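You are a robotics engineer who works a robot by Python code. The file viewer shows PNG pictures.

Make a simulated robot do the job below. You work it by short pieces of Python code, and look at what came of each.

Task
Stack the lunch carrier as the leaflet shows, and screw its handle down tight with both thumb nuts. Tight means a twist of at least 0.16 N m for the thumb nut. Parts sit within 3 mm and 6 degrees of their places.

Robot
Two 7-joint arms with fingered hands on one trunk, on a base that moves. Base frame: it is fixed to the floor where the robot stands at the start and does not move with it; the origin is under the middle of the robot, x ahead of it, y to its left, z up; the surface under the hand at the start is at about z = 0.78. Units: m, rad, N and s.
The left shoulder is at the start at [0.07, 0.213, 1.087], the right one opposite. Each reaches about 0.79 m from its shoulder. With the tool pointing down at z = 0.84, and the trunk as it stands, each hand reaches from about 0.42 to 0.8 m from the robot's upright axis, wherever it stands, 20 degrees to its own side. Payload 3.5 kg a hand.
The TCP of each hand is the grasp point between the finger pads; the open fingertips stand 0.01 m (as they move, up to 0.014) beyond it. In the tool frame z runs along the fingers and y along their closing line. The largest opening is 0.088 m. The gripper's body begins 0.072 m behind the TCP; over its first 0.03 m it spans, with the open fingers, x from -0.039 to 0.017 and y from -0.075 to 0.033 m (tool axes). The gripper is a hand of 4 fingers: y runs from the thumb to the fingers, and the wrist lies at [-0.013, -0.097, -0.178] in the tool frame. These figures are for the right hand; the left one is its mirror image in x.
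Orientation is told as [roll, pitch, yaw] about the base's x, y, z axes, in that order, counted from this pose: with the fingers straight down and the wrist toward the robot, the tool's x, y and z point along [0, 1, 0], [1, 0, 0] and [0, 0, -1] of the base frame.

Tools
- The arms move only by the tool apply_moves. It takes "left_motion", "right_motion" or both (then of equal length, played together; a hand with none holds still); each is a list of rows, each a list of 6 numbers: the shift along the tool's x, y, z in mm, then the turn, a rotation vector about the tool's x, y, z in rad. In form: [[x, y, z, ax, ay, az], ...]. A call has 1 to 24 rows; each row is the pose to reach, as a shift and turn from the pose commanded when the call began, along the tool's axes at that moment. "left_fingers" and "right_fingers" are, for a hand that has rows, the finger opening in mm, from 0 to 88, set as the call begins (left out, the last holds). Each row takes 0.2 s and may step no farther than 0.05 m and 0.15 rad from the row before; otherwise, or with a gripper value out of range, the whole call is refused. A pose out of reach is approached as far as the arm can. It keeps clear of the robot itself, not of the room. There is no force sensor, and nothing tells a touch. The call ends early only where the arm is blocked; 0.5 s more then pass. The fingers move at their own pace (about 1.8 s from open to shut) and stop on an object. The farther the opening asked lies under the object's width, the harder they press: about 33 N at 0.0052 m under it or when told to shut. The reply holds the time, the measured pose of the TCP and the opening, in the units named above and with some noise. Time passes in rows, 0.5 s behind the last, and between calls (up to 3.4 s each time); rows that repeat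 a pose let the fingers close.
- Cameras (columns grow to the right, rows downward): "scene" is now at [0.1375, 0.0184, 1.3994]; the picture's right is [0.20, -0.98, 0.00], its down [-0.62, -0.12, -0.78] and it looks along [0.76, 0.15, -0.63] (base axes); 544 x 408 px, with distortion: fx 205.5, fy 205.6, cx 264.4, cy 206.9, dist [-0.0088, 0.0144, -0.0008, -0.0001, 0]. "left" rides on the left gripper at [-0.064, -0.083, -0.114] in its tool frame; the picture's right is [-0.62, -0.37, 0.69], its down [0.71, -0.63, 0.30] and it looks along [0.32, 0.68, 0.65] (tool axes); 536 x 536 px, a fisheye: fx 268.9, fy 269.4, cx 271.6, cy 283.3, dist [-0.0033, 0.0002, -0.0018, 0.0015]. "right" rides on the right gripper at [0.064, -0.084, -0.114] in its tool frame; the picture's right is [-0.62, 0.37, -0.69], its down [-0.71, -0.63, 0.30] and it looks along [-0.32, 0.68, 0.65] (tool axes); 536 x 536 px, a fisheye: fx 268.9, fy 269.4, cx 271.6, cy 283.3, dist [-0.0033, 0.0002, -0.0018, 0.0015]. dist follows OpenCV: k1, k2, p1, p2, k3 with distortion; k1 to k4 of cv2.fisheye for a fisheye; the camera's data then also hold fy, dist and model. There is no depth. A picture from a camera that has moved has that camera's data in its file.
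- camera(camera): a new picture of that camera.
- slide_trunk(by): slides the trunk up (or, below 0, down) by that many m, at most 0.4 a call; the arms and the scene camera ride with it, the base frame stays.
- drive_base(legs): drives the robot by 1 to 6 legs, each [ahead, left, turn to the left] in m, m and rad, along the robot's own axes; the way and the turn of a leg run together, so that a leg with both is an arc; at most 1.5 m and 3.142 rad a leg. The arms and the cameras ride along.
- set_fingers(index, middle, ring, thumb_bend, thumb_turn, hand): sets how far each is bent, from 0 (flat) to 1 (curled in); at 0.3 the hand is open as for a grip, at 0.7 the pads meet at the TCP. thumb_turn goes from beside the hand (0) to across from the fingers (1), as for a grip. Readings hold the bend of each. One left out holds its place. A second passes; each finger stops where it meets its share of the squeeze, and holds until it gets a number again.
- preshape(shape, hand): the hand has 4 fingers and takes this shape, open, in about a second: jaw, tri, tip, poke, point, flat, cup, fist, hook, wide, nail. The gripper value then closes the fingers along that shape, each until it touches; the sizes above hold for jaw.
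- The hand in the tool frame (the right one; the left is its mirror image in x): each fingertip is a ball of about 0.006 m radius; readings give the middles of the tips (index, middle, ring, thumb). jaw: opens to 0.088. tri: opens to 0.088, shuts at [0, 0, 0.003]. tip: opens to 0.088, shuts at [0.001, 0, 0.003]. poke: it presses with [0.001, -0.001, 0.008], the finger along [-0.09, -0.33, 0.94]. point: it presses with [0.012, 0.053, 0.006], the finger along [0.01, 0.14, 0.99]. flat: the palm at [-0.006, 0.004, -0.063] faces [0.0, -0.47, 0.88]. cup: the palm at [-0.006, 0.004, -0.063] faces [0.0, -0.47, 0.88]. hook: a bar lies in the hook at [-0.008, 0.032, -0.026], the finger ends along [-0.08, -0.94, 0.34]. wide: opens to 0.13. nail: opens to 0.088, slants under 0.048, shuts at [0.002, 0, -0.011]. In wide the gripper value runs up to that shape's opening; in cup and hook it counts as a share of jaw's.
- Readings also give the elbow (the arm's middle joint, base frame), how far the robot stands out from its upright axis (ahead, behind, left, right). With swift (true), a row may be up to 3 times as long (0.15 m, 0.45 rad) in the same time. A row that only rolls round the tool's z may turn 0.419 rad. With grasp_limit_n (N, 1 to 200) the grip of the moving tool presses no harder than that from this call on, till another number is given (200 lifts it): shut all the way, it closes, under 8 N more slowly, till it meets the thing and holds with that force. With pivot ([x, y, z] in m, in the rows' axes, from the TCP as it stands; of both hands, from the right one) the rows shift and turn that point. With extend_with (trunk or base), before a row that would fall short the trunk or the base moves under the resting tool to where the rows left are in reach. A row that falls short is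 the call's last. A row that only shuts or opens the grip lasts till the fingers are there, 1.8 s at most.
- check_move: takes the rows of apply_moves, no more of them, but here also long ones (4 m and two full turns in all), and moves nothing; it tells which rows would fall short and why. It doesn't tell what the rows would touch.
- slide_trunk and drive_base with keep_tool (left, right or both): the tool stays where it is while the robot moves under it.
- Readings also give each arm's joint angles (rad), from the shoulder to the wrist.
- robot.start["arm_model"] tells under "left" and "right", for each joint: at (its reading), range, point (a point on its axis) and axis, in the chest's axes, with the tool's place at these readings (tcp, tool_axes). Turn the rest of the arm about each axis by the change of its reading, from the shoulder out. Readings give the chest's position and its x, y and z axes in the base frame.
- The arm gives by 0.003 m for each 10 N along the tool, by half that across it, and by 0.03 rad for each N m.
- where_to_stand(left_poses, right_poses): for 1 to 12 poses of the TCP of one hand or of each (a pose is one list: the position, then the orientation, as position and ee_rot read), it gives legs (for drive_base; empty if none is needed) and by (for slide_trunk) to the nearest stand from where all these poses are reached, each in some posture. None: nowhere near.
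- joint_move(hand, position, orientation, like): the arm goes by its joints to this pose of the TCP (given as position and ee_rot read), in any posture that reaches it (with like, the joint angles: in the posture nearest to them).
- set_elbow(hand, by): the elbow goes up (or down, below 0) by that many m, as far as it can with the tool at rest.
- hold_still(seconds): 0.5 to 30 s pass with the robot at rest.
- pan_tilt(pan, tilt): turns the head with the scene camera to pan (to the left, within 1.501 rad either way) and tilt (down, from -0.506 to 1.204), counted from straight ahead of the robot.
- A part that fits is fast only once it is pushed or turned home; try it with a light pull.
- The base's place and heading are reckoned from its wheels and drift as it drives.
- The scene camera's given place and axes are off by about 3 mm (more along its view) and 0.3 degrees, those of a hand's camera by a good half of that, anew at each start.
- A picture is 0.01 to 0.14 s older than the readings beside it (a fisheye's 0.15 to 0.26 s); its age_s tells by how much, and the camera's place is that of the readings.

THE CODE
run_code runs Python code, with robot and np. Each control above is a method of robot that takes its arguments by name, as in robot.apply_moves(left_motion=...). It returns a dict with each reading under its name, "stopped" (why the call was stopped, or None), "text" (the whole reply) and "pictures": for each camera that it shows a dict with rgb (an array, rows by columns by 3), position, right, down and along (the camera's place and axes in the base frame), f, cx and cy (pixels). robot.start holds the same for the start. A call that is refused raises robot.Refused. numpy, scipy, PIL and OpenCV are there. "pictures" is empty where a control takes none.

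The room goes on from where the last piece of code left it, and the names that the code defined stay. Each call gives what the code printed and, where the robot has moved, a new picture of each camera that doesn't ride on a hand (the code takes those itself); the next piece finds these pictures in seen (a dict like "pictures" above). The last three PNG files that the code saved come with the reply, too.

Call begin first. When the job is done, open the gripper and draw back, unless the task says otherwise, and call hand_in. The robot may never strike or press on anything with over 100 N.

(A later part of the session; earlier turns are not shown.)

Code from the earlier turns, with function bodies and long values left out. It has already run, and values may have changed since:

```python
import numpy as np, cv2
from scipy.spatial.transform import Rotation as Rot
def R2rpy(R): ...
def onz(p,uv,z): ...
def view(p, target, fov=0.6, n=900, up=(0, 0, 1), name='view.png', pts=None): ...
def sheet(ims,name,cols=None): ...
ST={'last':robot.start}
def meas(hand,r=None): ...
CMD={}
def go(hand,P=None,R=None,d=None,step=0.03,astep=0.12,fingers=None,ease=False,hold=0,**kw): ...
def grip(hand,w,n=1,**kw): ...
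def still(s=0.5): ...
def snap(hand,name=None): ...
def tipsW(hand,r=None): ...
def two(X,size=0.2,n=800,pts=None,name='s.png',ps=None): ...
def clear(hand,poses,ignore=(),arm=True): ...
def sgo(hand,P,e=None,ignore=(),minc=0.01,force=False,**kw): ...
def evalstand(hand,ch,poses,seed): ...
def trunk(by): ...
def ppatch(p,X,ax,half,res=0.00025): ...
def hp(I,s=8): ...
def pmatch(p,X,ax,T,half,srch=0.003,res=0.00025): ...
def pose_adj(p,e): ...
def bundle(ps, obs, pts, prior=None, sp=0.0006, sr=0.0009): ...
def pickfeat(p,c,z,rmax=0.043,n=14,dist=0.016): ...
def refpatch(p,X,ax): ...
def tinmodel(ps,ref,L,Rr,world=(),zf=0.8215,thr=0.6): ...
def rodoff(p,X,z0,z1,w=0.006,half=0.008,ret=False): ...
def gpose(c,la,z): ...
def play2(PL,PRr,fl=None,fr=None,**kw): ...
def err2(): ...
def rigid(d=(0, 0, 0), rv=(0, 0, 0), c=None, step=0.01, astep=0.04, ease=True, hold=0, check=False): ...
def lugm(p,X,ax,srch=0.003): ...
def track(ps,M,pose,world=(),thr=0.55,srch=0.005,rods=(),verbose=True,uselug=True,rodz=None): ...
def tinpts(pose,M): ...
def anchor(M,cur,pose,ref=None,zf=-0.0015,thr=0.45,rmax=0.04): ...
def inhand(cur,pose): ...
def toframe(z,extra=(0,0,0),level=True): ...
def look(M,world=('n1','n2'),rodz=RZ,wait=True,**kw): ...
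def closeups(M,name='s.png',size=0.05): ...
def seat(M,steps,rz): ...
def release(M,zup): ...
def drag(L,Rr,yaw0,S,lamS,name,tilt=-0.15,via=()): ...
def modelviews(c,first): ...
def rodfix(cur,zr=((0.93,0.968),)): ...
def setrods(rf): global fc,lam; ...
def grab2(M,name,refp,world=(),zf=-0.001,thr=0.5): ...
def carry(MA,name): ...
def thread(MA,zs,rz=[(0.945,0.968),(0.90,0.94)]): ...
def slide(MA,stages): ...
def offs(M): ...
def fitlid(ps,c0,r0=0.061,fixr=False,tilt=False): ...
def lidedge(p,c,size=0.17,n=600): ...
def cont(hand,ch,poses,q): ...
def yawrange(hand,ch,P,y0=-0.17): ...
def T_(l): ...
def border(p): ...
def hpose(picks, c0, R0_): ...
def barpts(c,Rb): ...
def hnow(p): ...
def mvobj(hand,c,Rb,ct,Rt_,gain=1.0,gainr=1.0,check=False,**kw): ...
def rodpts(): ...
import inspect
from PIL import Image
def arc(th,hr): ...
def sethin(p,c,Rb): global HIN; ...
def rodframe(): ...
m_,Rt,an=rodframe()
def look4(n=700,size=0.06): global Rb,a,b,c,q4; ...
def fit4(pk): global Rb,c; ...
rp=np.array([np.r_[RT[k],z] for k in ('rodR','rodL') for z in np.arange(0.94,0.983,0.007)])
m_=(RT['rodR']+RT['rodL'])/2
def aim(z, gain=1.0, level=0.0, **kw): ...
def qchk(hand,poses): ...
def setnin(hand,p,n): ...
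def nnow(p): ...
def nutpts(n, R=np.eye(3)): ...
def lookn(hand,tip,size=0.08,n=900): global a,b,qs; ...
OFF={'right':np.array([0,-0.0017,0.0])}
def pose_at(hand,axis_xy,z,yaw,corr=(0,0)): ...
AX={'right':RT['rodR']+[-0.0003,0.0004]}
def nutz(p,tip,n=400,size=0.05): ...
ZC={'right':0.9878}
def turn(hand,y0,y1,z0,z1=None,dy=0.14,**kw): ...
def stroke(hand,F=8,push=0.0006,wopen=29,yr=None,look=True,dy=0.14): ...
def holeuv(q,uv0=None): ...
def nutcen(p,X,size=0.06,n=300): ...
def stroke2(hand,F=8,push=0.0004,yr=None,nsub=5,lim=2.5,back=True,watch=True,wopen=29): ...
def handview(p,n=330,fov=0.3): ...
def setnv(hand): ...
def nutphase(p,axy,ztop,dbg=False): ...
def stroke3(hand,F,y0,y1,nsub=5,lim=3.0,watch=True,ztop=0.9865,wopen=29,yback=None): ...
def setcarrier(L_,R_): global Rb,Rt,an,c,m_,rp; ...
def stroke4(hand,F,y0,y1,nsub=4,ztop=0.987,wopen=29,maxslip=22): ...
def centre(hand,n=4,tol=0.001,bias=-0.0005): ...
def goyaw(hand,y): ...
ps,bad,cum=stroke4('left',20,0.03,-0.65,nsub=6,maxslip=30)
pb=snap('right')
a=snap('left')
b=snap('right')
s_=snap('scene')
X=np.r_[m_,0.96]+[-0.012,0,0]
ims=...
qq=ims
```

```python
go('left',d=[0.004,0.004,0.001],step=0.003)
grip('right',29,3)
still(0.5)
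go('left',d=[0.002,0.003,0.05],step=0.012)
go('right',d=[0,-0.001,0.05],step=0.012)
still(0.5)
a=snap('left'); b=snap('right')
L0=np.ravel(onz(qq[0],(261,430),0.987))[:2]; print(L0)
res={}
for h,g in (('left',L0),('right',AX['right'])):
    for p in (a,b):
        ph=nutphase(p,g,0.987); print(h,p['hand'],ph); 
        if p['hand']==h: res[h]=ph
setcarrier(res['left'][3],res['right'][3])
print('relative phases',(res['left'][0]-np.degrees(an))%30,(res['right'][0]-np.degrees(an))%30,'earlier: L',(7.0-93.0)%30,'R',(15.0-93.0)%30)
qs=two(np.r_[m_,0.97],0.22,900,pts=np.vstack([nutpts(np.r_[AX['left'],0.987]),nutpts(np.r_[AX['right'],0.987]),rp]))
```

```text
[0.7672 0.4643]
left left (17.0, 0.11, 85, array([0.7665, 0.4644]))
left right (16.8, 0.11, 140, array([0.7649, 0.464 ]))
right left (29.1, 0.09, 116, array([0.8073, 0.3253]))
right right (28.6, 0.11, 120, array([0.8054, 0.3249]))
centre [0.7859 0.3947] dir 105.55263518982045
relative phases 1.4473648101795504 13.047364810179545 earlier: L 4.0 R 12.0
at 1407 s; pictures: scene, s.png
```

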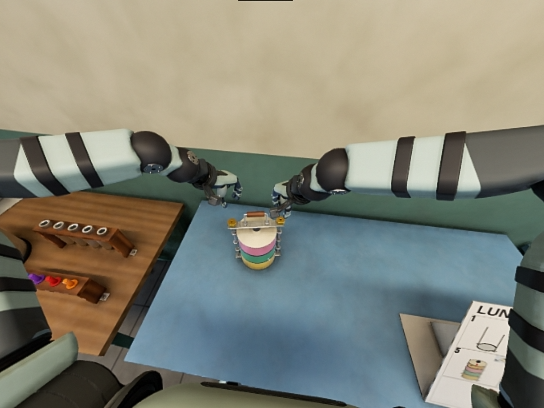

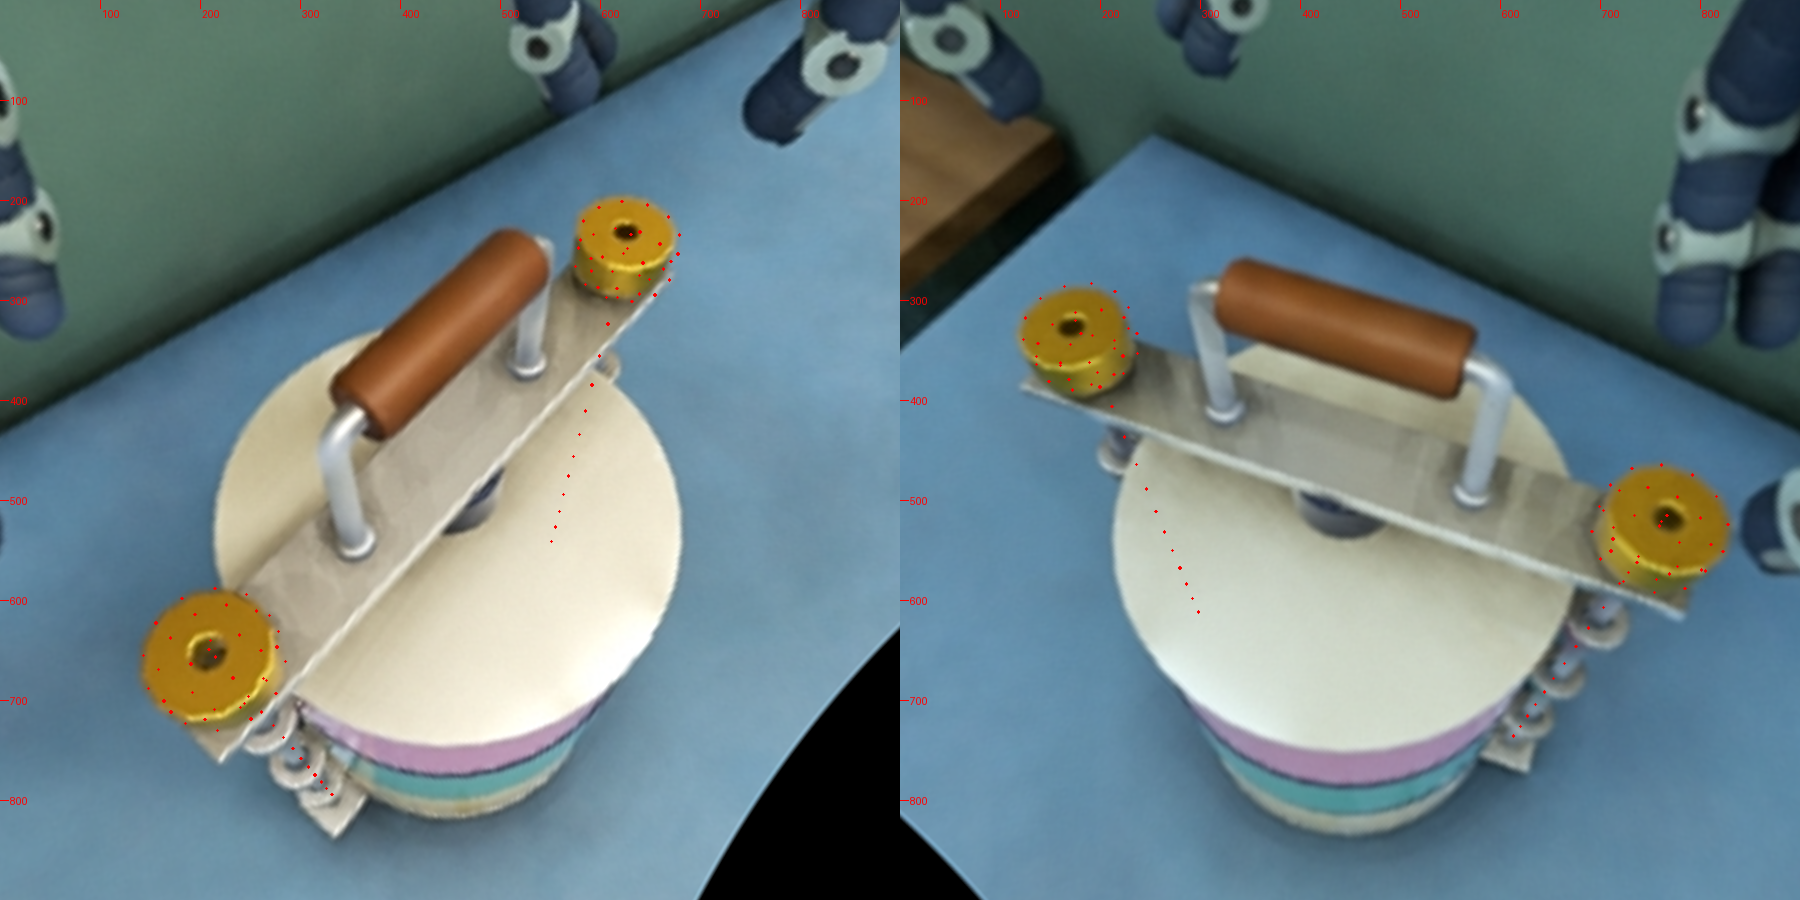

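```python
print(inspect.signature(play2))
ZC['left']=0.9845; ZC['right']=0.9845
OFF['left']=np.array([0,-0.0008,0]); OFF['right']=np.array([0,-0.0008,0])
YL,YRr=-0.2,0.75
P_,R_=pose_at('right',AX['right'],1.035,YRr); sgo('right',P_,(0,0,YRr),minc=0.004)
P_,R_=pose_at('left',AX['left'],1.035,YL); sgo('left',P_,(0,0,YL),minc=0.004)
for h,y in (('right',YRr),('left',YL)):
    print(clear(h,[pose_at(h,AX[h],ZC[h],y)],ignore=('rodL','rodR','bar','nutL','nutR')))
    go(h,*pose_at(h,AX[h],1.0,y),step=0.012)
    p=snap(h); ph=nutphase(p,AX[h],0.987); print(h,((ph[3]-AX[h])*1000).round(1),((ph[3]-nnow(p)[:2])*1000).round(1))
    go(h,*pose_at(h,AX[h],ZC[h],y),step=0.006)
b=centre('right',bias=0); a=centre('left',bias=0)
ims=[view(p,nnow(p),fov=0.5,n=700,name=None,pts=nutpts(nnow(p)))['im'] for p in (a,b)]
sheet(ims,'s.png',2)
```

```text
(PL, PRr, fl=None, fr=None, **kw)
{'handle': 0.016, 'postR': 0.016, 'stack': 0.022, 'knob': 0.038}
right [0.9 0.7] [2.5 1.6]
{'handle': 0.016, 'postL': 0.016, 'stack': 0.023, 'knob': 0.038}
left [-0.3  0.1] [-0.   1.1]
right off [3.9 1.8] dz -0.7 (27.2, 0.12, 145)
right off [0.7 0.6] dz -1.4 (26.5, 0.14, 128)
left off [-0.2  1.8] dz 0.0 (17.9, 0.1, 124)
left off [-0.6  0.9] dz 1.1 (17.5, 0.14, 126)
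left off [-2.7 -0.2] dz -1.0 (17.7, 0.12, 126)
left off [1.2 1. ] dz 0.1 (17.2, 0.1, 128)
at 1418 s; pictures: scene, s.png
```

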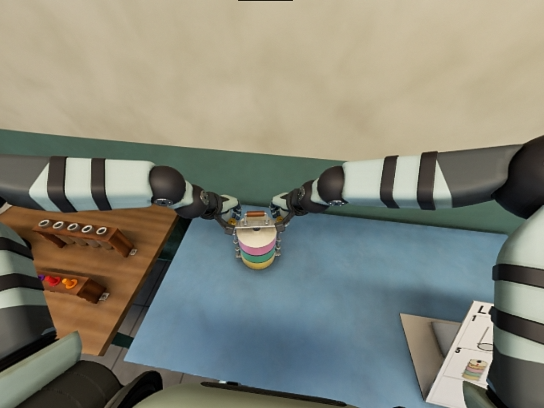

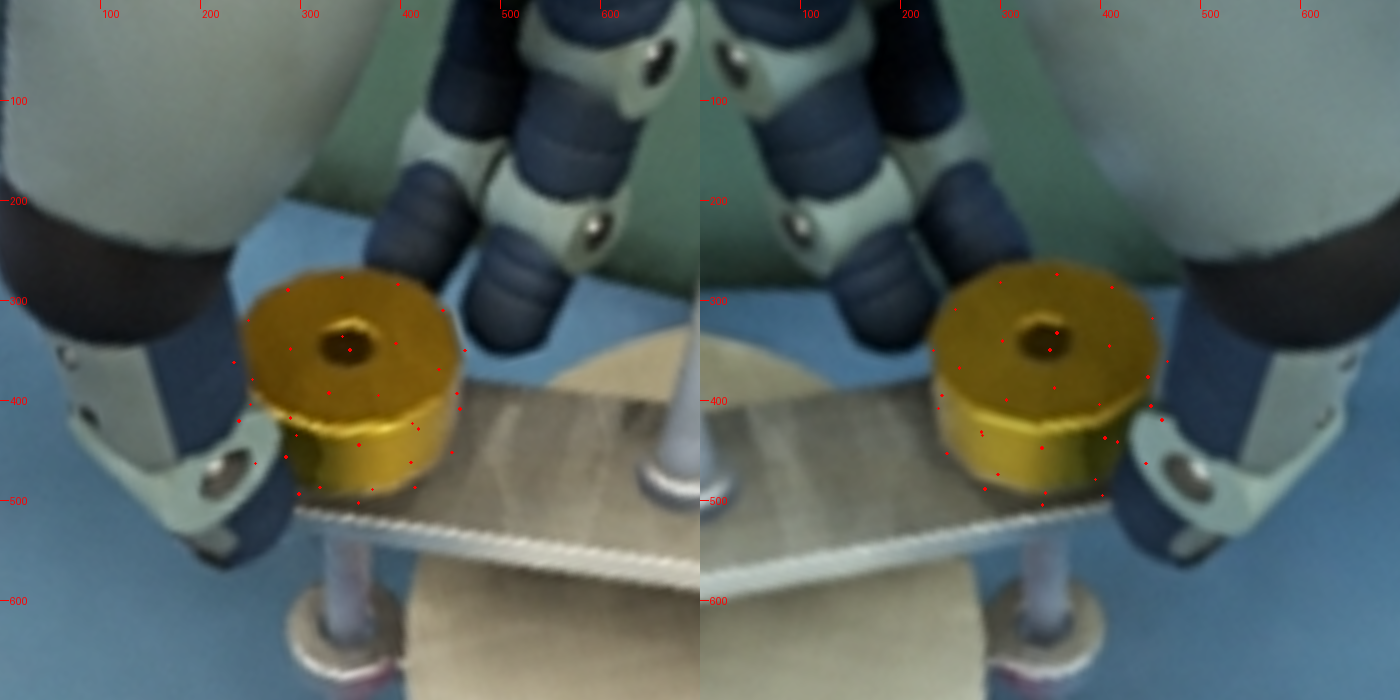

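```python
grip('right',0,4,grasp_limit_n=10); grip('left',0,4,grasp_limit_n=10)
def both(dz=0,dxy=(0,0),dyaw=0,n=3,piv=None):
    piv=np.r_[m_ if piv is None else piv,0]; out={}
    for h in ('left','right'):
        P_,R_=CMD[h]; out[h]=[]
        for t in np.linspace(0,1,n+1)[1:]:
            s=t*t*(3-2*t) if n>3 else t
            Q=Rot.from_euler('z',dyaw*s).as_matrix(); out[h].append((piv+Q@(P_-piv)+np.r_[np.array(dxy)*s,dz*s],Q@R_))
    return play2(out['left'],out['right'])
def zerr():
    a=snap('left'); b=snap('right')
    return a,b,[round(float((meas(h)[0]-CMD[h][0])[2]*1000),1) for h in ('left','right')],[round(float((nnow(p)[2]-CMD[h][0][2]-0.0027)*1000),1) for h,p in (('left',a),('right',b))]
a,b,e1,e2=zerr(); print(0,e1,e2); ims=[handview(a),handview(b)]
for i,dz in enumerate((0.002,0.002,0.0015,0.0015)):
    both(dz=dz,n=2); a,b,e1,e2=zerr(); print(round(CMD['left'][0][2],4),e1,e2,ST['last']['left_width'],ST['last']['right_width'])
ims+=[handview(a),handview(b)]
sheet(ims,'s.png',4)
qs=two(np.r_[m_,0.80],0.2,700,name='s2.png')
```

```text
0 [0.1, -1.5] [-0.4, -2.1]
0.9865 [-1.3, -3.0] [-1.8, -3.6] 0.019 0.019
0.9885 [-4.2, -3.4] [-2.2, -5.2] 0.0185 0.0187
0.99 [-5.6, -5.5] [-3.6, -3.8] 0.0182 0.0188
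0.9915 [-4.0, -3.8] [-3.3, -3.7] 0.0181 0.0185
at 1425 s; pictures: scene, s.png, s2.png
```

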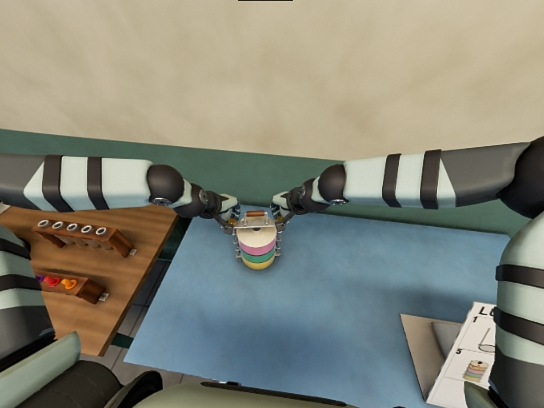

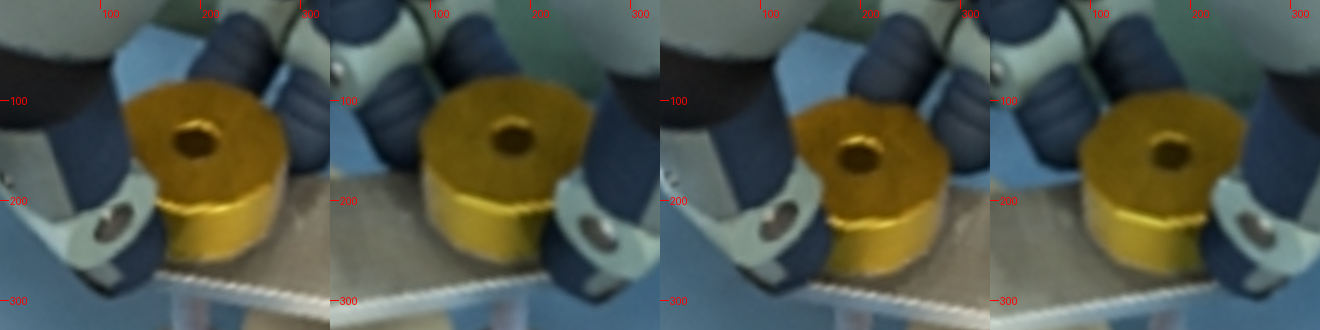

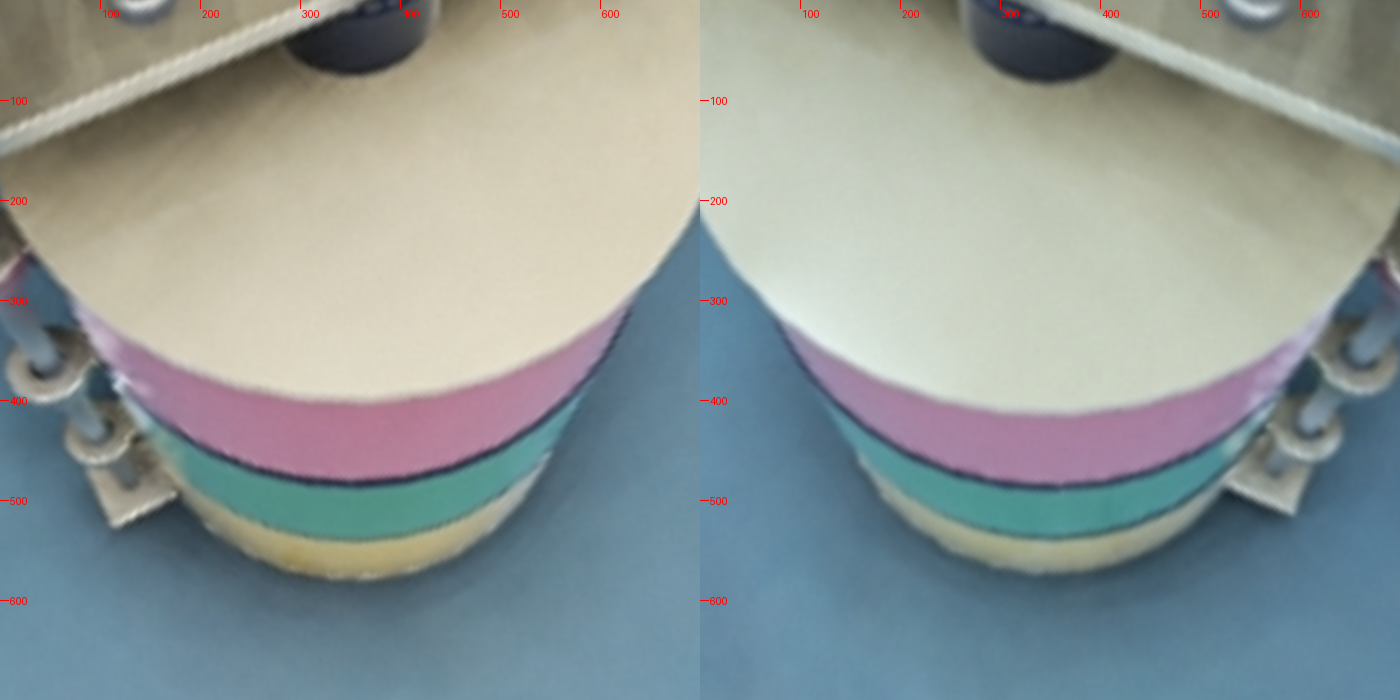

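```python
tgt=np.array([0.7764,0.3816]); dyaw=np.radians(80.9)-an; dxy=tgt-m_
both(dz=-0.001,n=1)
ims=[]
for k in range(2):
    both(dxy=dxy/2,dyaw=dyaw/2,n=8,piv=m_+dxy*k/2)
    a,b,e1,e2=zerr(); print(e1,e2,ST['last']['left_width'],ST['last']['right_width'],[((meas(h)[0]-CMD[h][0])*1000).round(1) for h in ('left','right')],ST['last']['stopped'])
    ims+=[handview(a),handview(b)]
    if min(ST['last']['left_width'],ST['last']['right_width'])<0.0155: print('lost'); break
sheet(ims,'s.png',4)
```

```text
[-2.6, -2.8] [-0.7, -2.5] 0.0186 0.0185 [array([ 1.5, -0.5, -2.6]), array([-0.9, -1.2, -2.8])] None
[-1.4, -0.5] [-2.9, -1.3] 0.0186 0.0175 [array([ 1.6, -0.2, -1.4]), array([-0.1, -0.9, -0.5])] None
at 1429 s; pictures: scene, s.png
```

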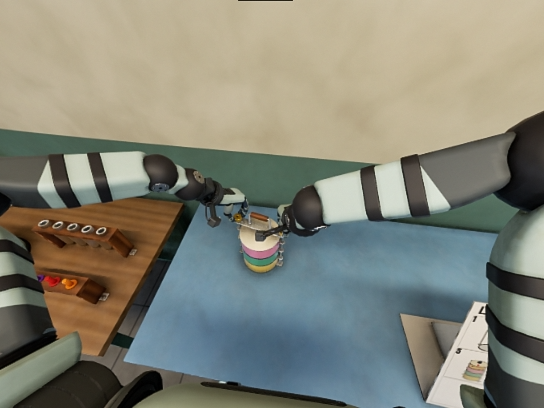

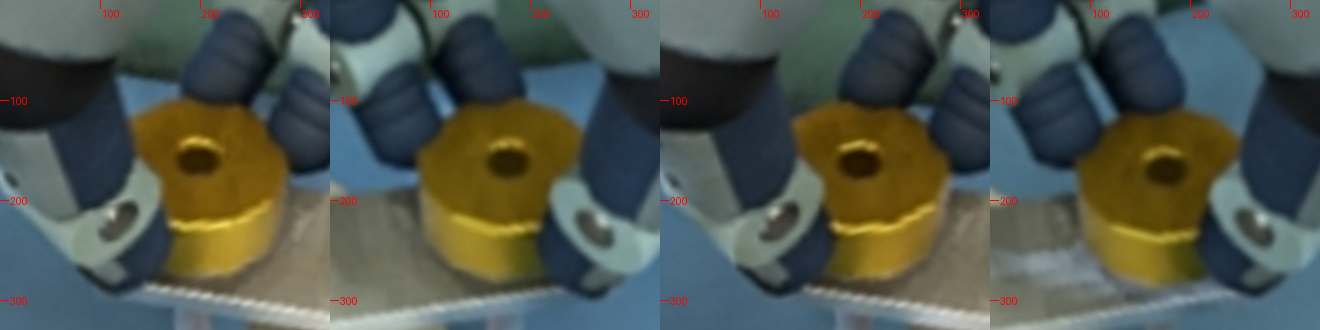

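```python
both(dz=-0.0012,n=1)
grip('right',29,3); grip('left',29,3)
still(0.5)
both(dz=0.04,n=4)
still(0.5)
a=snap('left'); b=snap('right')
u=np.array([np.cos(np.radians(80.9)),np.sin(np.radians(80.9))]); res={}
for h,g in (('left',tgt+0.072*u),('right',tgt-0.072*u)):
    for p in (a,b):
        ph=nutphase(p,g,0.987); print(h,p['hand'],ph)
        if p['hand']==h: res[h]=ph
setcarrier(res['left'][3],res['right'][3])
print('relative phases',(res['left'][0]-np.degrees(an))%30,(res['right'][0]-np.degrees(an))%30,'earlier: L 1.4 R 13.0')
qs=two(np.r_[m_,0.97],0.22,900,pts=np.vstack([nutpts(np.r_[AX['left'],0.987]),nutpts(np.r_[AX['right'],0.987]),rp]))
```

```text
left left (24.1, 0.15, 99, array([0.7884, 0.453 ]))
left right (23.2, 0.11, 142, array([0.7888, 0.4545]))
right left (4.1, 0.1, 152, array([0.7688, 0.3102]))
right right (4.2, 0.12, 135, array([0.7695, 0.3105]))
centre [0.779  0.3818] dir 82.4465099972601
relative phases 1.6534900027399075 11.753490002739909 earlier: L 1.4 R 13.0
at 1435 s; pictures: scene, s.png
```

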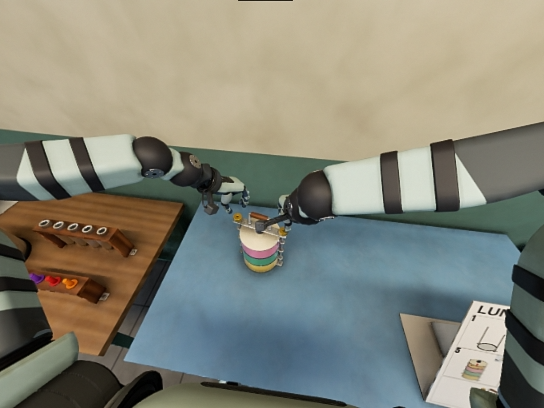

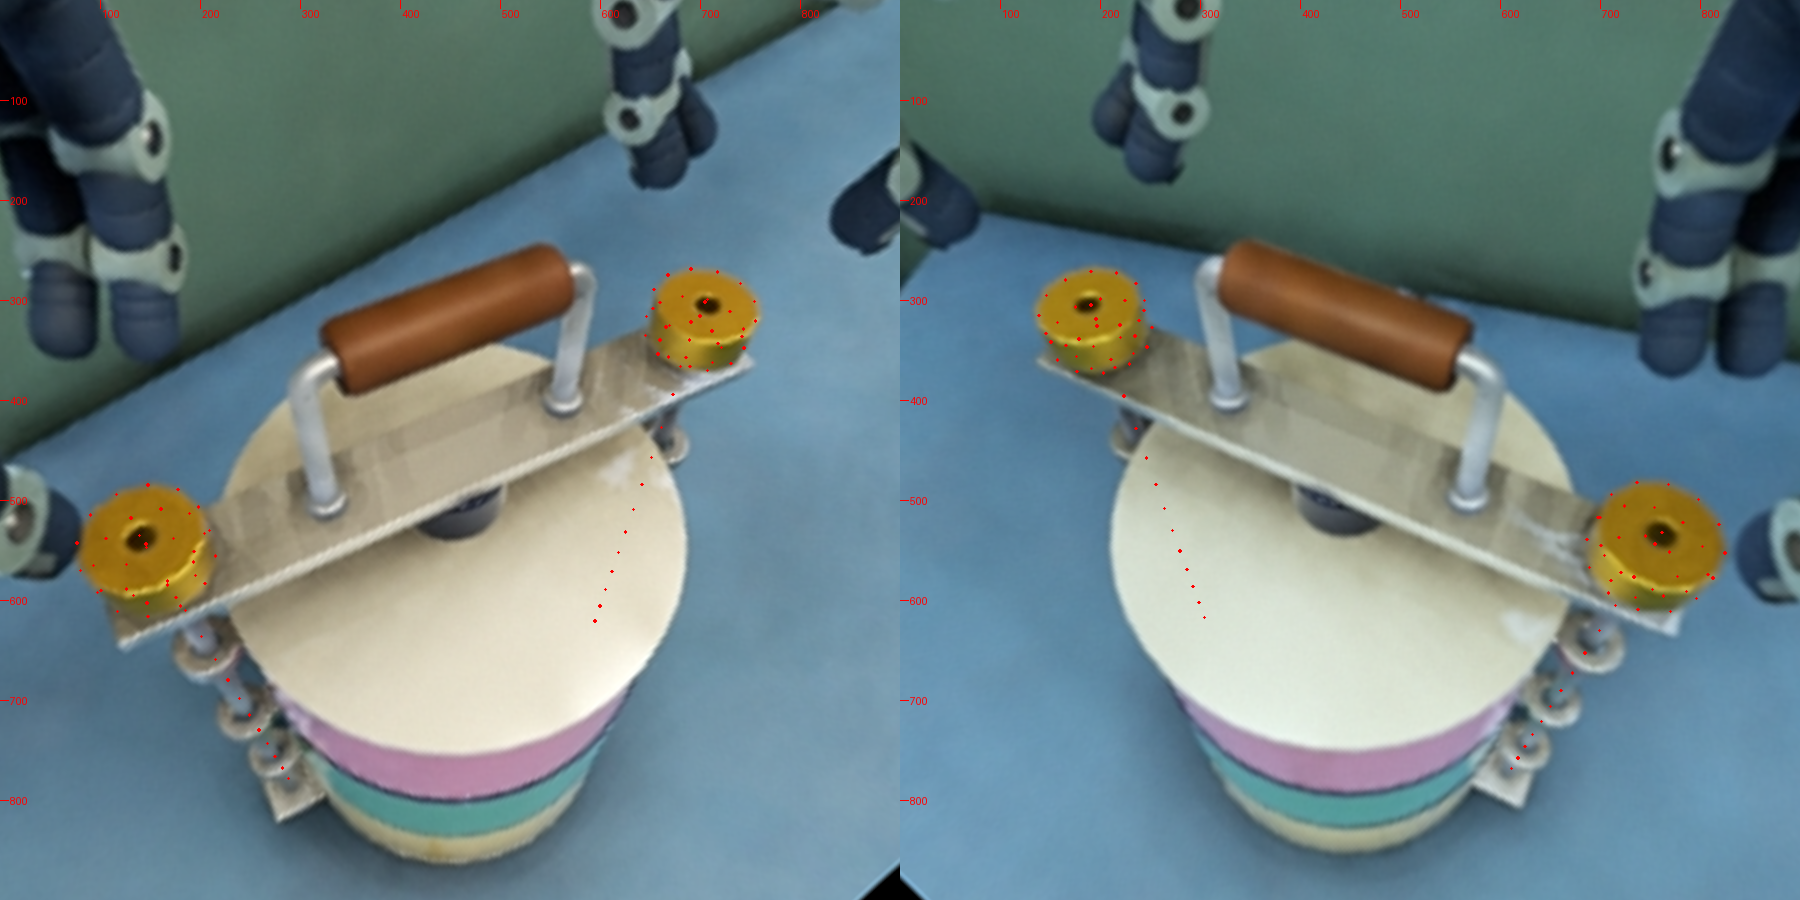

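```python
ZC['left']=0.9848; ZC['right']=0.9848
OFF['left']=np.array([0,-0.0008,0]); OFF['right']=np.array([0,-0.0008,0])
AX['right']=AX['right']+[0.001,0.0005]
YL,YRr=-0.17,0.5
P_,R_=pose_at('right',AX['right'],1.03,YRr); sgo('right',P_,(0,0,YRr),minc=0.003)
P_,R_=pose_at('left',AX['left'],1.03,YL); sgo('left',P_,(0,0,YL),minc=0.003)
def offin(p):
    # nut top centre against the grip centre, in tool x,y, taking the nut at its known height under the commanded hand
    h=p['hand']; n_=nnow(p); zt=n_[2]-(CMD[h][0][2]-0.9843)
    ph=nutphase(p,AX[h],zt); return (p['tcp'][1].T@np.r_[ph[3]-n_[:2],0])[:2],ph
def centre(hand,n=4,tol=0.001,bias=0.0):
    for it in range(n):
        OFF[hand]=np.array([0,-0.0015,0]); y=R2rpy(CMD[hand][1])[2]
        go(hand,*pose_at(hand,AX[hand],ZC[hand],y),step=0.002,hold=1)
        p=snap(hand); o,ph=offin(p); d=CMD[hand][1][:2,:2]@(o-[bias,0])
        print(hand,'off in tool',(o*1000).round(1),ph[:3])
        if np.linalg.norm(d)<tol or np.linalg.norm(d)>0.007 or it==n-1: break
        AX[hand]=AX[hand]+0.6*d
    return p
for h,y in (('right',YRr),('left',YL)):
    print(clear(h,[pose_at(h,AX[h],ZC[h],y)],ignore=('rodL','rodR','bar','nutL','nutR')))
    go(h,*pose_at(h,AX[h],ZC[h],y),step=0.008)
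b=centre('right'); a=centre('left',bias=0.0012)
ims=[view(p,nnow(p),fov=0.5,n=700,name=None,pts=nutpts(nnow(p)))['im'] for p in (a,b)]
sheet(ims,'s.png',2)
```

```text
{'handle': 0.012, 'postR': 0.013, 'stack': 0.022, 'knob': 0.035}
{'stack': 0.022, 'handle': 0.025, 'postL': 0.026, 'other': 0.033}
right off in tool [-0.7  2.5] (4.9, 0.2, 149)
right off in tool [-0.4 -0.4] (5.2, 0.16, 131)
left off in tool [ 2.2 -0. ] (23.8, 0.16, 124)
at 1444 s; pictures: scene, s.png
```

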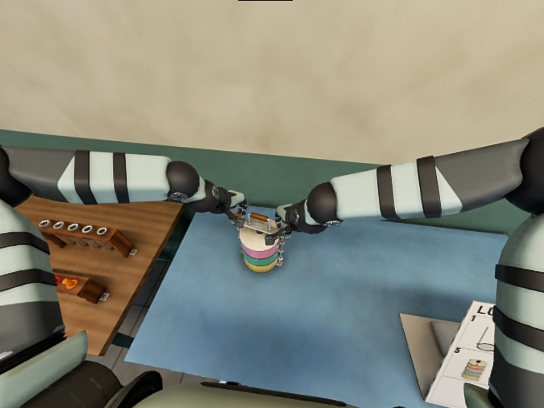

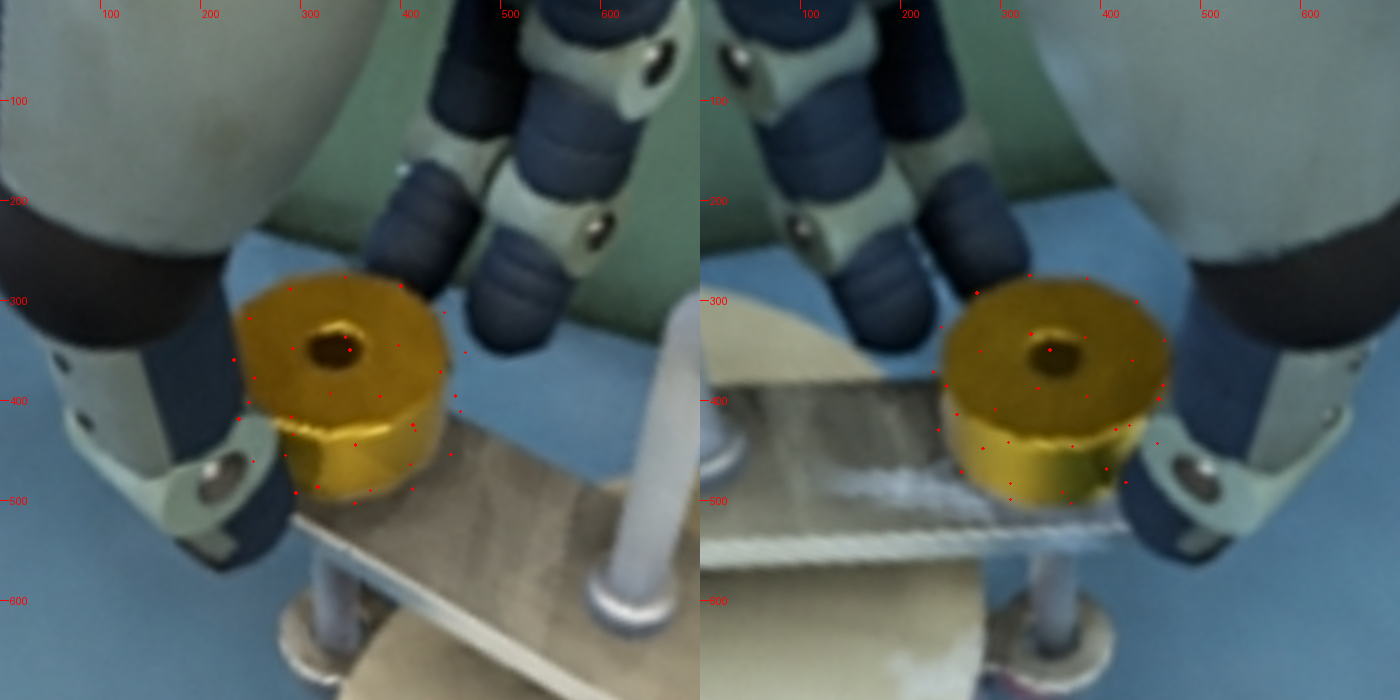

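```python
def stroke5(hand,F,y0,y1,nsub=7,wopen=29):
    z=ZC[hand]; OFF[hand]=np.array([0,-0.0015,0])
    p=snap(hand); o,ph=offin(p); print(hand,'F',F,'before: phase',ph[:2],'off',(o*1000).round(1)); cum=0; pp=ph[0]
    grip(hand,0,4,grasp_limit_n=F)
    ys_=np.linspace(y0,y1,nsub+1); ps=[]; bad=False; yes=[]
    for i in range(nsub+1):
        if i: turn(hand,ys_[i-1],ys_[i],z,dy=0.07)
        p=snap(hand); ps.append(p); yl=ys_[i]; e=R2rpy(meas(hand)[1]); o,ph=offin(p); o=o*1000
        cum+=(ph[0]-pp+17)%30-17; pp=ph[0]
        tp=np.array(ST['last'][hand+'_fingertips'])*1000
        if i: yes.append(e[2]-yl)
        print('  hand',round(np.degrees(yl-y0),1),'nut',round(cum,1),'lag',round(e[2]-yl,3),'off',o.round(1),'tips x',tp[[0,1,3],0].round(1),'w',ST['last'][hand+'_width'],'err',((meas(hand)[0]-CMD[hand][0])*1000).round(1))
        if abs(o[0])>4.0 or ph[1]<0.05 or (i>1 and tp[3,0]-o[0]>0.3): bad=True; break
    pg=p
    grip(hand,wopen,3)
    p=snap(hand); o,ph=offin(p); cum+=(ph[0]-pp+15)%30-15
    print('  released: nut',round(cum,1),'phase',ph[0],'lag now',round(R2rpy(meas(hand)[1])[2]-yl,3),'lags',np.round(yes,3),'GUARD' if bad else '')
    return ps+[p],bad,cum
grip('right',0,4,grasp_limit_n=9)
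psL,bad,cum=stroke5('left',15,-0.17,-0.82,nsub=7)
pb=snap('right'); print('right nut',offin(pb)[1][:3])
sheet([handview(p) for p in psL]+[handview(pb)],'s.png',5)
```

```text
left F 15 before: phase (23.8, 0.16) off [ 2.3 -0.1]
  hand 0.0 nut -2.4 lag -0.002 off [2.9 0.1] tips x [-7.4  7.5 -0.3] w 0.0165 err [ 0.4 -2.5  0.1]
  hand -5.3 nut -2.8 lag 0.006 off [ 2.7 -0.2] tips x [-7.4  8.  -0.8] w 0.0165 err [ 0.7 -2.1  0. ]
  hand -10.6 nut -1.1 lag 0.007 off [ 1.8 -0.6] tips x [-7.4  7.5 -2.9] w 0.0162 err [ 1.1 -1.8 -0.1]
  hand -16.0 nut -0.5 lag 0.004 off [ 2.7 -0.6] tips x [-7.4  7.5 -2.7] w 0.0162 err [ 0.3 -2.3  0.2]
  hand -21.3 nut -1.0 lag 0.011 off [ 2.8 -0.4] tips x [-7.4  6.6 -2.7] w 0.0158 err [ 1.1 -1.8  0.4]
  hand -26.6 nut -1.8 lag 0.011 off [ 4.1 -0.3] tips x [-6.9  7.3  0.2] w 0.0161 err [ 0.3 -2.1  0.5]
  released: nut -2.3 phase 21.5 lag now 0.008 lags [0.006 0.007 0.004 0.011 0.011] GUARD
right nut (2.2, 0.14, 126)
at 1454 s; pictures: scene, s.png
```

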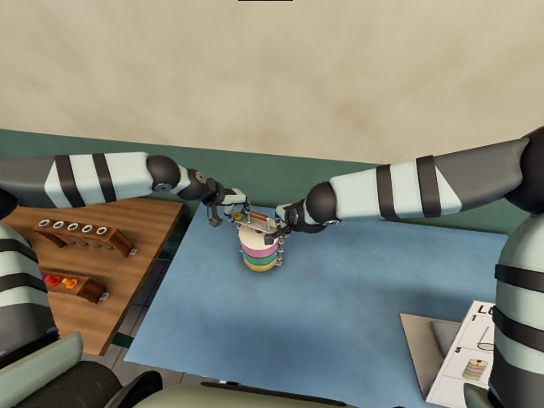

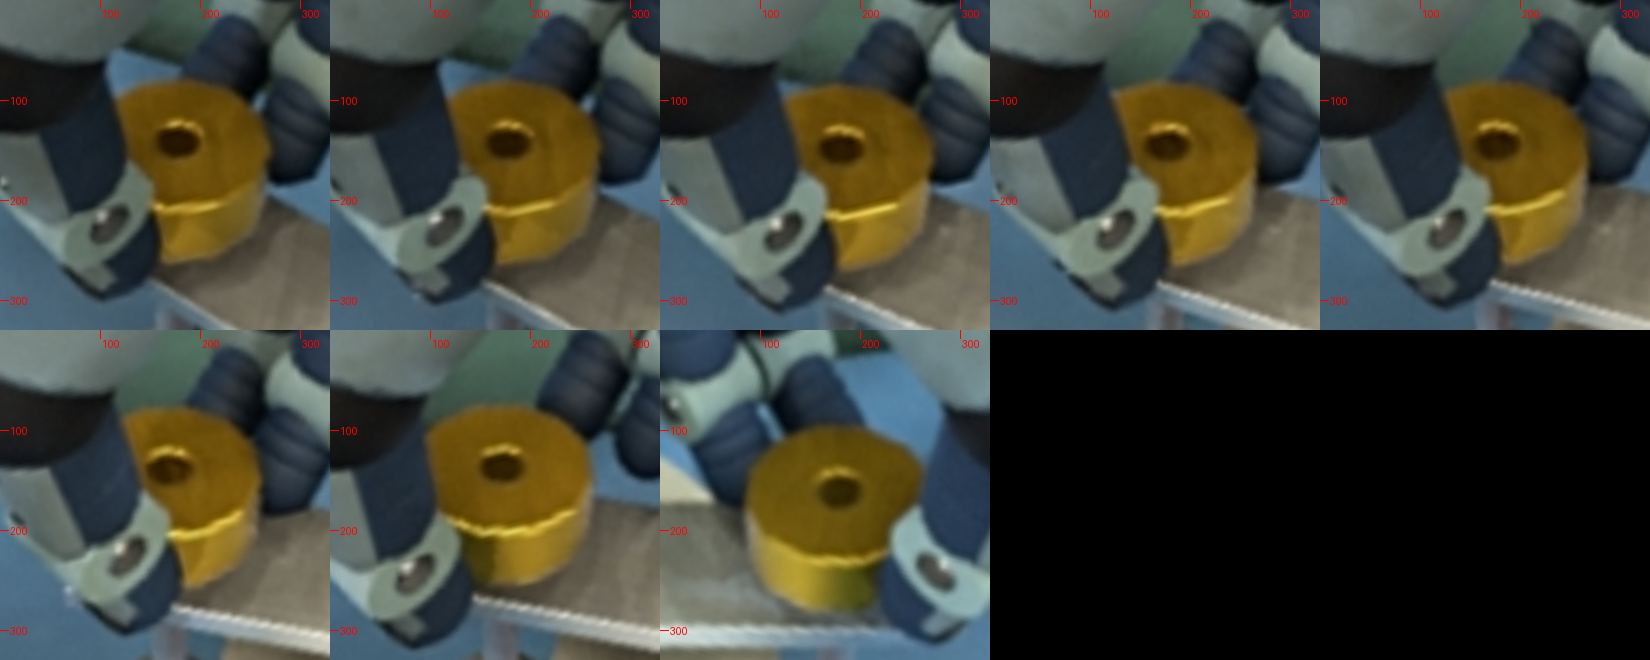

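```python
grip('right',29,3)
still(0.5)
print('left yaw',R2rpy(CMD['left'][1])[2])
goyaw('left',-0.78)
a=centre('left')
ZC['right']=0.9843
b=centre('right',bias=0.0012)
grip('left',0,4,grasp_limit_n=9)
print(clear('right',[pose_at('right',AX['right'],ZC['right'],-0.1)],ignore=('rodL','rodR','bar','nutL','nutR')))
psR,bad,cum=stroke5('right',16,0.5,-0.12,nsub=7)
pa=snap('left'); print('left nut',offin(pa)[1][:3])
sheet([handview(p) for p in psR]+[handview(pa)],'s.png',5)
```

```text
left yaw -0.6342857142857143
left off in tool [ 5.5 -0.7] (22.6, 0.14, 104)
left off in tool [3.2 0. ] (22.3, 0.15, 118)
left off in tool [1.2 0.2] (21.7, 0.13, 128)
left off in tool [0.1 0.5] (22.1, 0.1, 135)
right off in tool [ 2.7 -1.8] (3.2, 0.15, 128)
right off in tool [ 3.2 -1.4] (2.5, 0.12, 134)
right off in tool [1.9 0.9] (0.6, 0.15, 148)
right off in tool [1.3 1.3] (1.6, 0.18, 150)
{'stack': 0.021, 'handle': 0.022, 'postR': 0.025, 'other': 0.034}
right F 16 before: phase (2.3, 0.16) off [ 1.8 -0.1]
  hand 0.0 nut 0.4 lag 0.0 off [1.6 0.5] tips x [ 8.2 -7.2  0.6] w 0.0184 err [-0.9 -0.7  0. ]
  hand -5.1 nut 0.0 lag 0.005 off [1.5 0.4] tips x [ 8.1 -7.2 -0.5] w 0.0176 err [-1.  -0.6  0. ]
  hand -10.1 nut 0.7 lag 0.006 off [0.9 0.4] tips x [ 8.1 -8.1 -1.8] w 0.0174 err [-1.3 -0.2 -0.2]
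  hand -15.2 nut 0.0 lag 0.007 off [0.8 0.4] tips x [ 7.4 -9.1 -3.3] w 0.0157 err [-1.3 -0.3 -0.1]
  hand -20.3 nut -1.3 lag 0.003 off [1.2 0.3] tips x [ 8.3 -6.5 -2.1] w 0.016 err [-1.6 -1.1  0.6]
  hand -25.4 nut -0.6 lag 0.011 off [0.5 0.4] tips x [ 8.3 -8.  -1. ] w 0.0164 err [ 0.  -0.4  0.2]
  hand -30.4 nut -0.9 lag 0.009 off [ 2.5 -0.2] tips x [ 6.8 -8.5 -0.7] w 0.0151 err [-0.8 -2.3 -0.6]
  hand -35.5 nut -0.2 lag 0.013 off [ 3.2 -0.2] tips x [ 6.8 -7.2 -0.7] w 0.0147 err [-0.9 -2.5 -0.7]
  released: nut -1.2 phase 1.1 lag now 0.002 lags [0.005 0.006 0.007 0.003 0.011 0.009 0.013] 
left nut (22.2, 0.11, 122)
at 1472 s; pictures: scene, s.png
```

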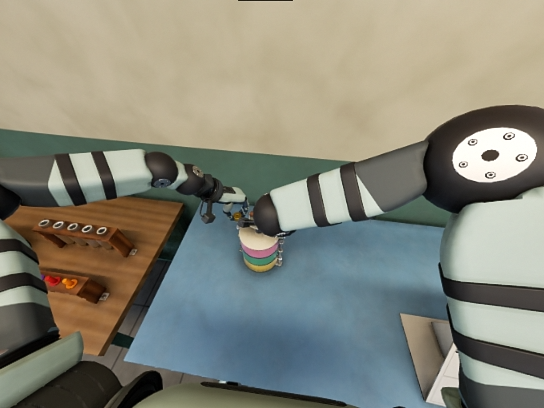

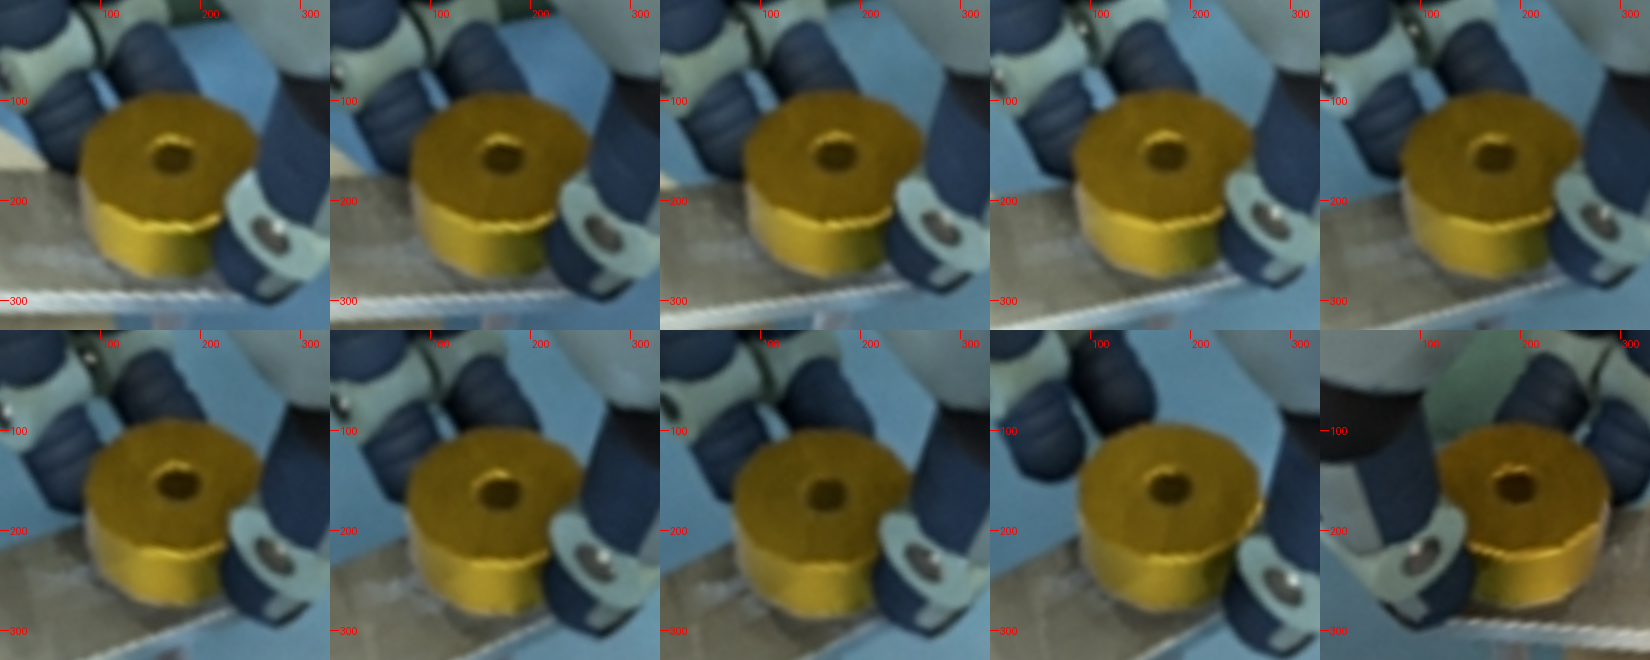

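```python
def stroke6(hand,F,y0,dy=0.06,nmax=6,wopen=29):
    z=ZC[hand]; OFF[hand]=np.array([0,-0.0015,0])
    p=snap(hand); o,ph=offin(p); print(hand,'F',F,'before: phase',ph[:2],'off',(o*1000).round(1)); cum=0; pp=ph[0]
    grip(hand,0,4,grasp_limit_n=F)
    ps=[]; why=''; tmin=9
    for i in range(nmax+1):
        yl=y0-i*dy
        if i: turn(hand,yl+dy,yl,z,dy=0.031)
        p=snap(hand); ps.append(p); e=R2rpy(meas(hand)[1]); o,ph=offin(p); o=o*1000
        cum+=(ph[0]-pp+17)%30-17; pp=ph[0]
        tp=np.array(ST['last'][hand+'_fingertips'])*1000
        print('  hand',round(np.degrees(yl-y0),1),'nut',round(cum,1),'lag',round(e[2]-yl,3),'off',o.round(1),'tips x',tp[[0,1,3],0].round(1),'w',ST['last'][hand+'_width'])
        tmin=min(tmin,tp[3,0])
        if o[0]>3.5 or ph[1]<0.05: why='offset'; break
        if i>1 and (tp[3,0]-tmin>1.6 or tp[3,0]-o[0]>-0.5): why='thumb'; break
    grip(hand,wopen,3)
    p=snap(hand); o,ph=offin(p); cum+=(ph[0]-pp+15)%30-15
    print('  released: nut',round(cum,1),'phase',ph[0],'lag now',round(R2rpy(meas(hand)[1])[2]-yl,3),why)
    return ps+[p],why,cum
grip('left',29,3); still(0.5)
goyaw('right',0.45); b=centre('right')
goyaw('left',-0.3); a=centre('left',bias=0.0015,n=5)
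grip('right',0,4,grasp_limit_n=10)
r0=offin(snap('right'))[1][0]
psL,why,cum=stroke6('left',21,-0.3)
pb=snap('right'); print('right nut',r0,'->',offin(pb)[1][0])
sheet([handview(p) for p in psL]+[handview(pb)],'s.png',5)
```

```text
right off in tool [0.2 1.3] (2.0, 0.14, 138)
right off in tool [-0.4  0.8] (2.5, 0.16, 136)
left off in tool [-0.2 -0.5] (21.8, 0.15, 132)
left off in tool [-0.1 -0.7] (21.9, 0.15, 132)
left off in tool [2.5 0. ] (22.3, 0.12, 121)
left F 21 before: phase (21.9, 0.14) off [2.2 0.5]
  hand 0.0 nut -0.1 lag 0.005 off [3. 1.] tips x [-7.9  8.6 -0.5] w 0.0165
  hand -3.4 nut -0.4 lag 0.007 off [2.2 0.4] tips x [-6.9  8.6 -0.9] w 0.0157
  hand -6.9 nut -3.0 lag 0.006 off [2.  0.6] tips x [-7.9  8.6 -2.3] w 0.0153
  hand -10.3 nut -2.2 lag 0.006 off [2.  0.5] tips x [-7.9  8.6 -2.3] w 0.0153
  hand -13.8 nut -0.8 lag 0.01 off [2.2 0.7] tips x [-7.9  8.6 -3.4] w 0.0153
  hand -17.2 nut 0.7 lag 0.007 off [2.4 0.7] tips x [-7.9  8.6 -2.6] w 0.015
  hand -20.6 nut -2.2 lag 0.006 off [3.6 1.2] tips x [-7.9  8.2 -1.6] w 0.0155
  released: nut -2.0 phase 19.9 lag now 0.001 offset
right nut 2.6 -> 29.8
at 1492 s; pictures: scene, s.png
```

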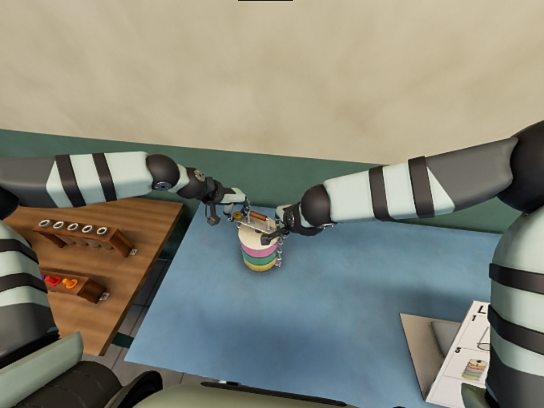

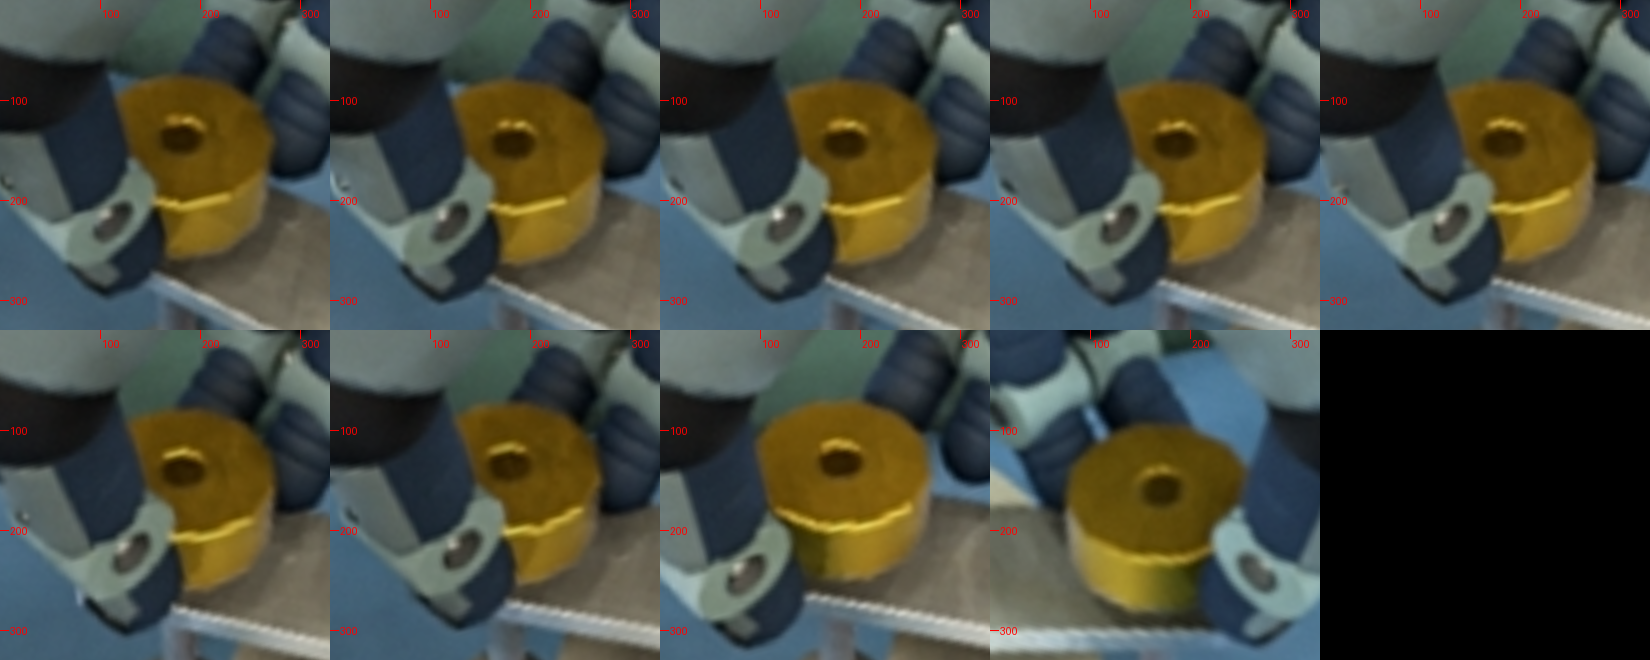

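```python
grip('right',29,3); still(0.5)
both(dz=0.05,n=5)
still(0.5)
a=snap('left'); b=snap('right'); res={}
for h,p in (('left',a),('right',b)): res[h]=nutphase(p,AX[h],0.987); print(h,res[h])
setcarrier(res['left'][3],res['right'][3])
print('relative phases',(res['left'][0]-np.degrees(an))%30,(res['right'][0]-np.degrees(an))%30,'earlier: L 1.6 R 11.8')
sgo('left',CMD['left'][0]+[-0.01,0.07,0.01],(0,-0.05,-0.8),minc=0.005)
sgo('right',CMD['right'][0]+[0.02,-0.07,0.0],(0,-0.1,0.6),minc=0.005)
sgo('left',np.array([0.74,0.56,0.97]),(0,-0.3,-0.9),minc=0.02)
sgo('left',np.array([0.70,0.53,0.88]),(0,-0.45,-0.65),minc=0.02)
sgo('right',np.array([0.80,0.21,0.93]),(0,-0.35,0.8),minc=0.02)
still(0.5)
a=snap('left'); b=snap('right')
qs=two(np.r_[m_,0.90],0.29,950,pts=rp)
```

```text
left (20.0, 0.1, 73, array([0.7955, 0.4576]))
right (1.4, 0.13, 115, array([0.7662, 0.3154]))
centre [0.7808 0.3865] dir 78.35359875917409
relative phases 1.6464012408259094 13.046401240825915 earlier: L 1.6 R 11.8
at 1506 s; pictures: scene, s.png
```

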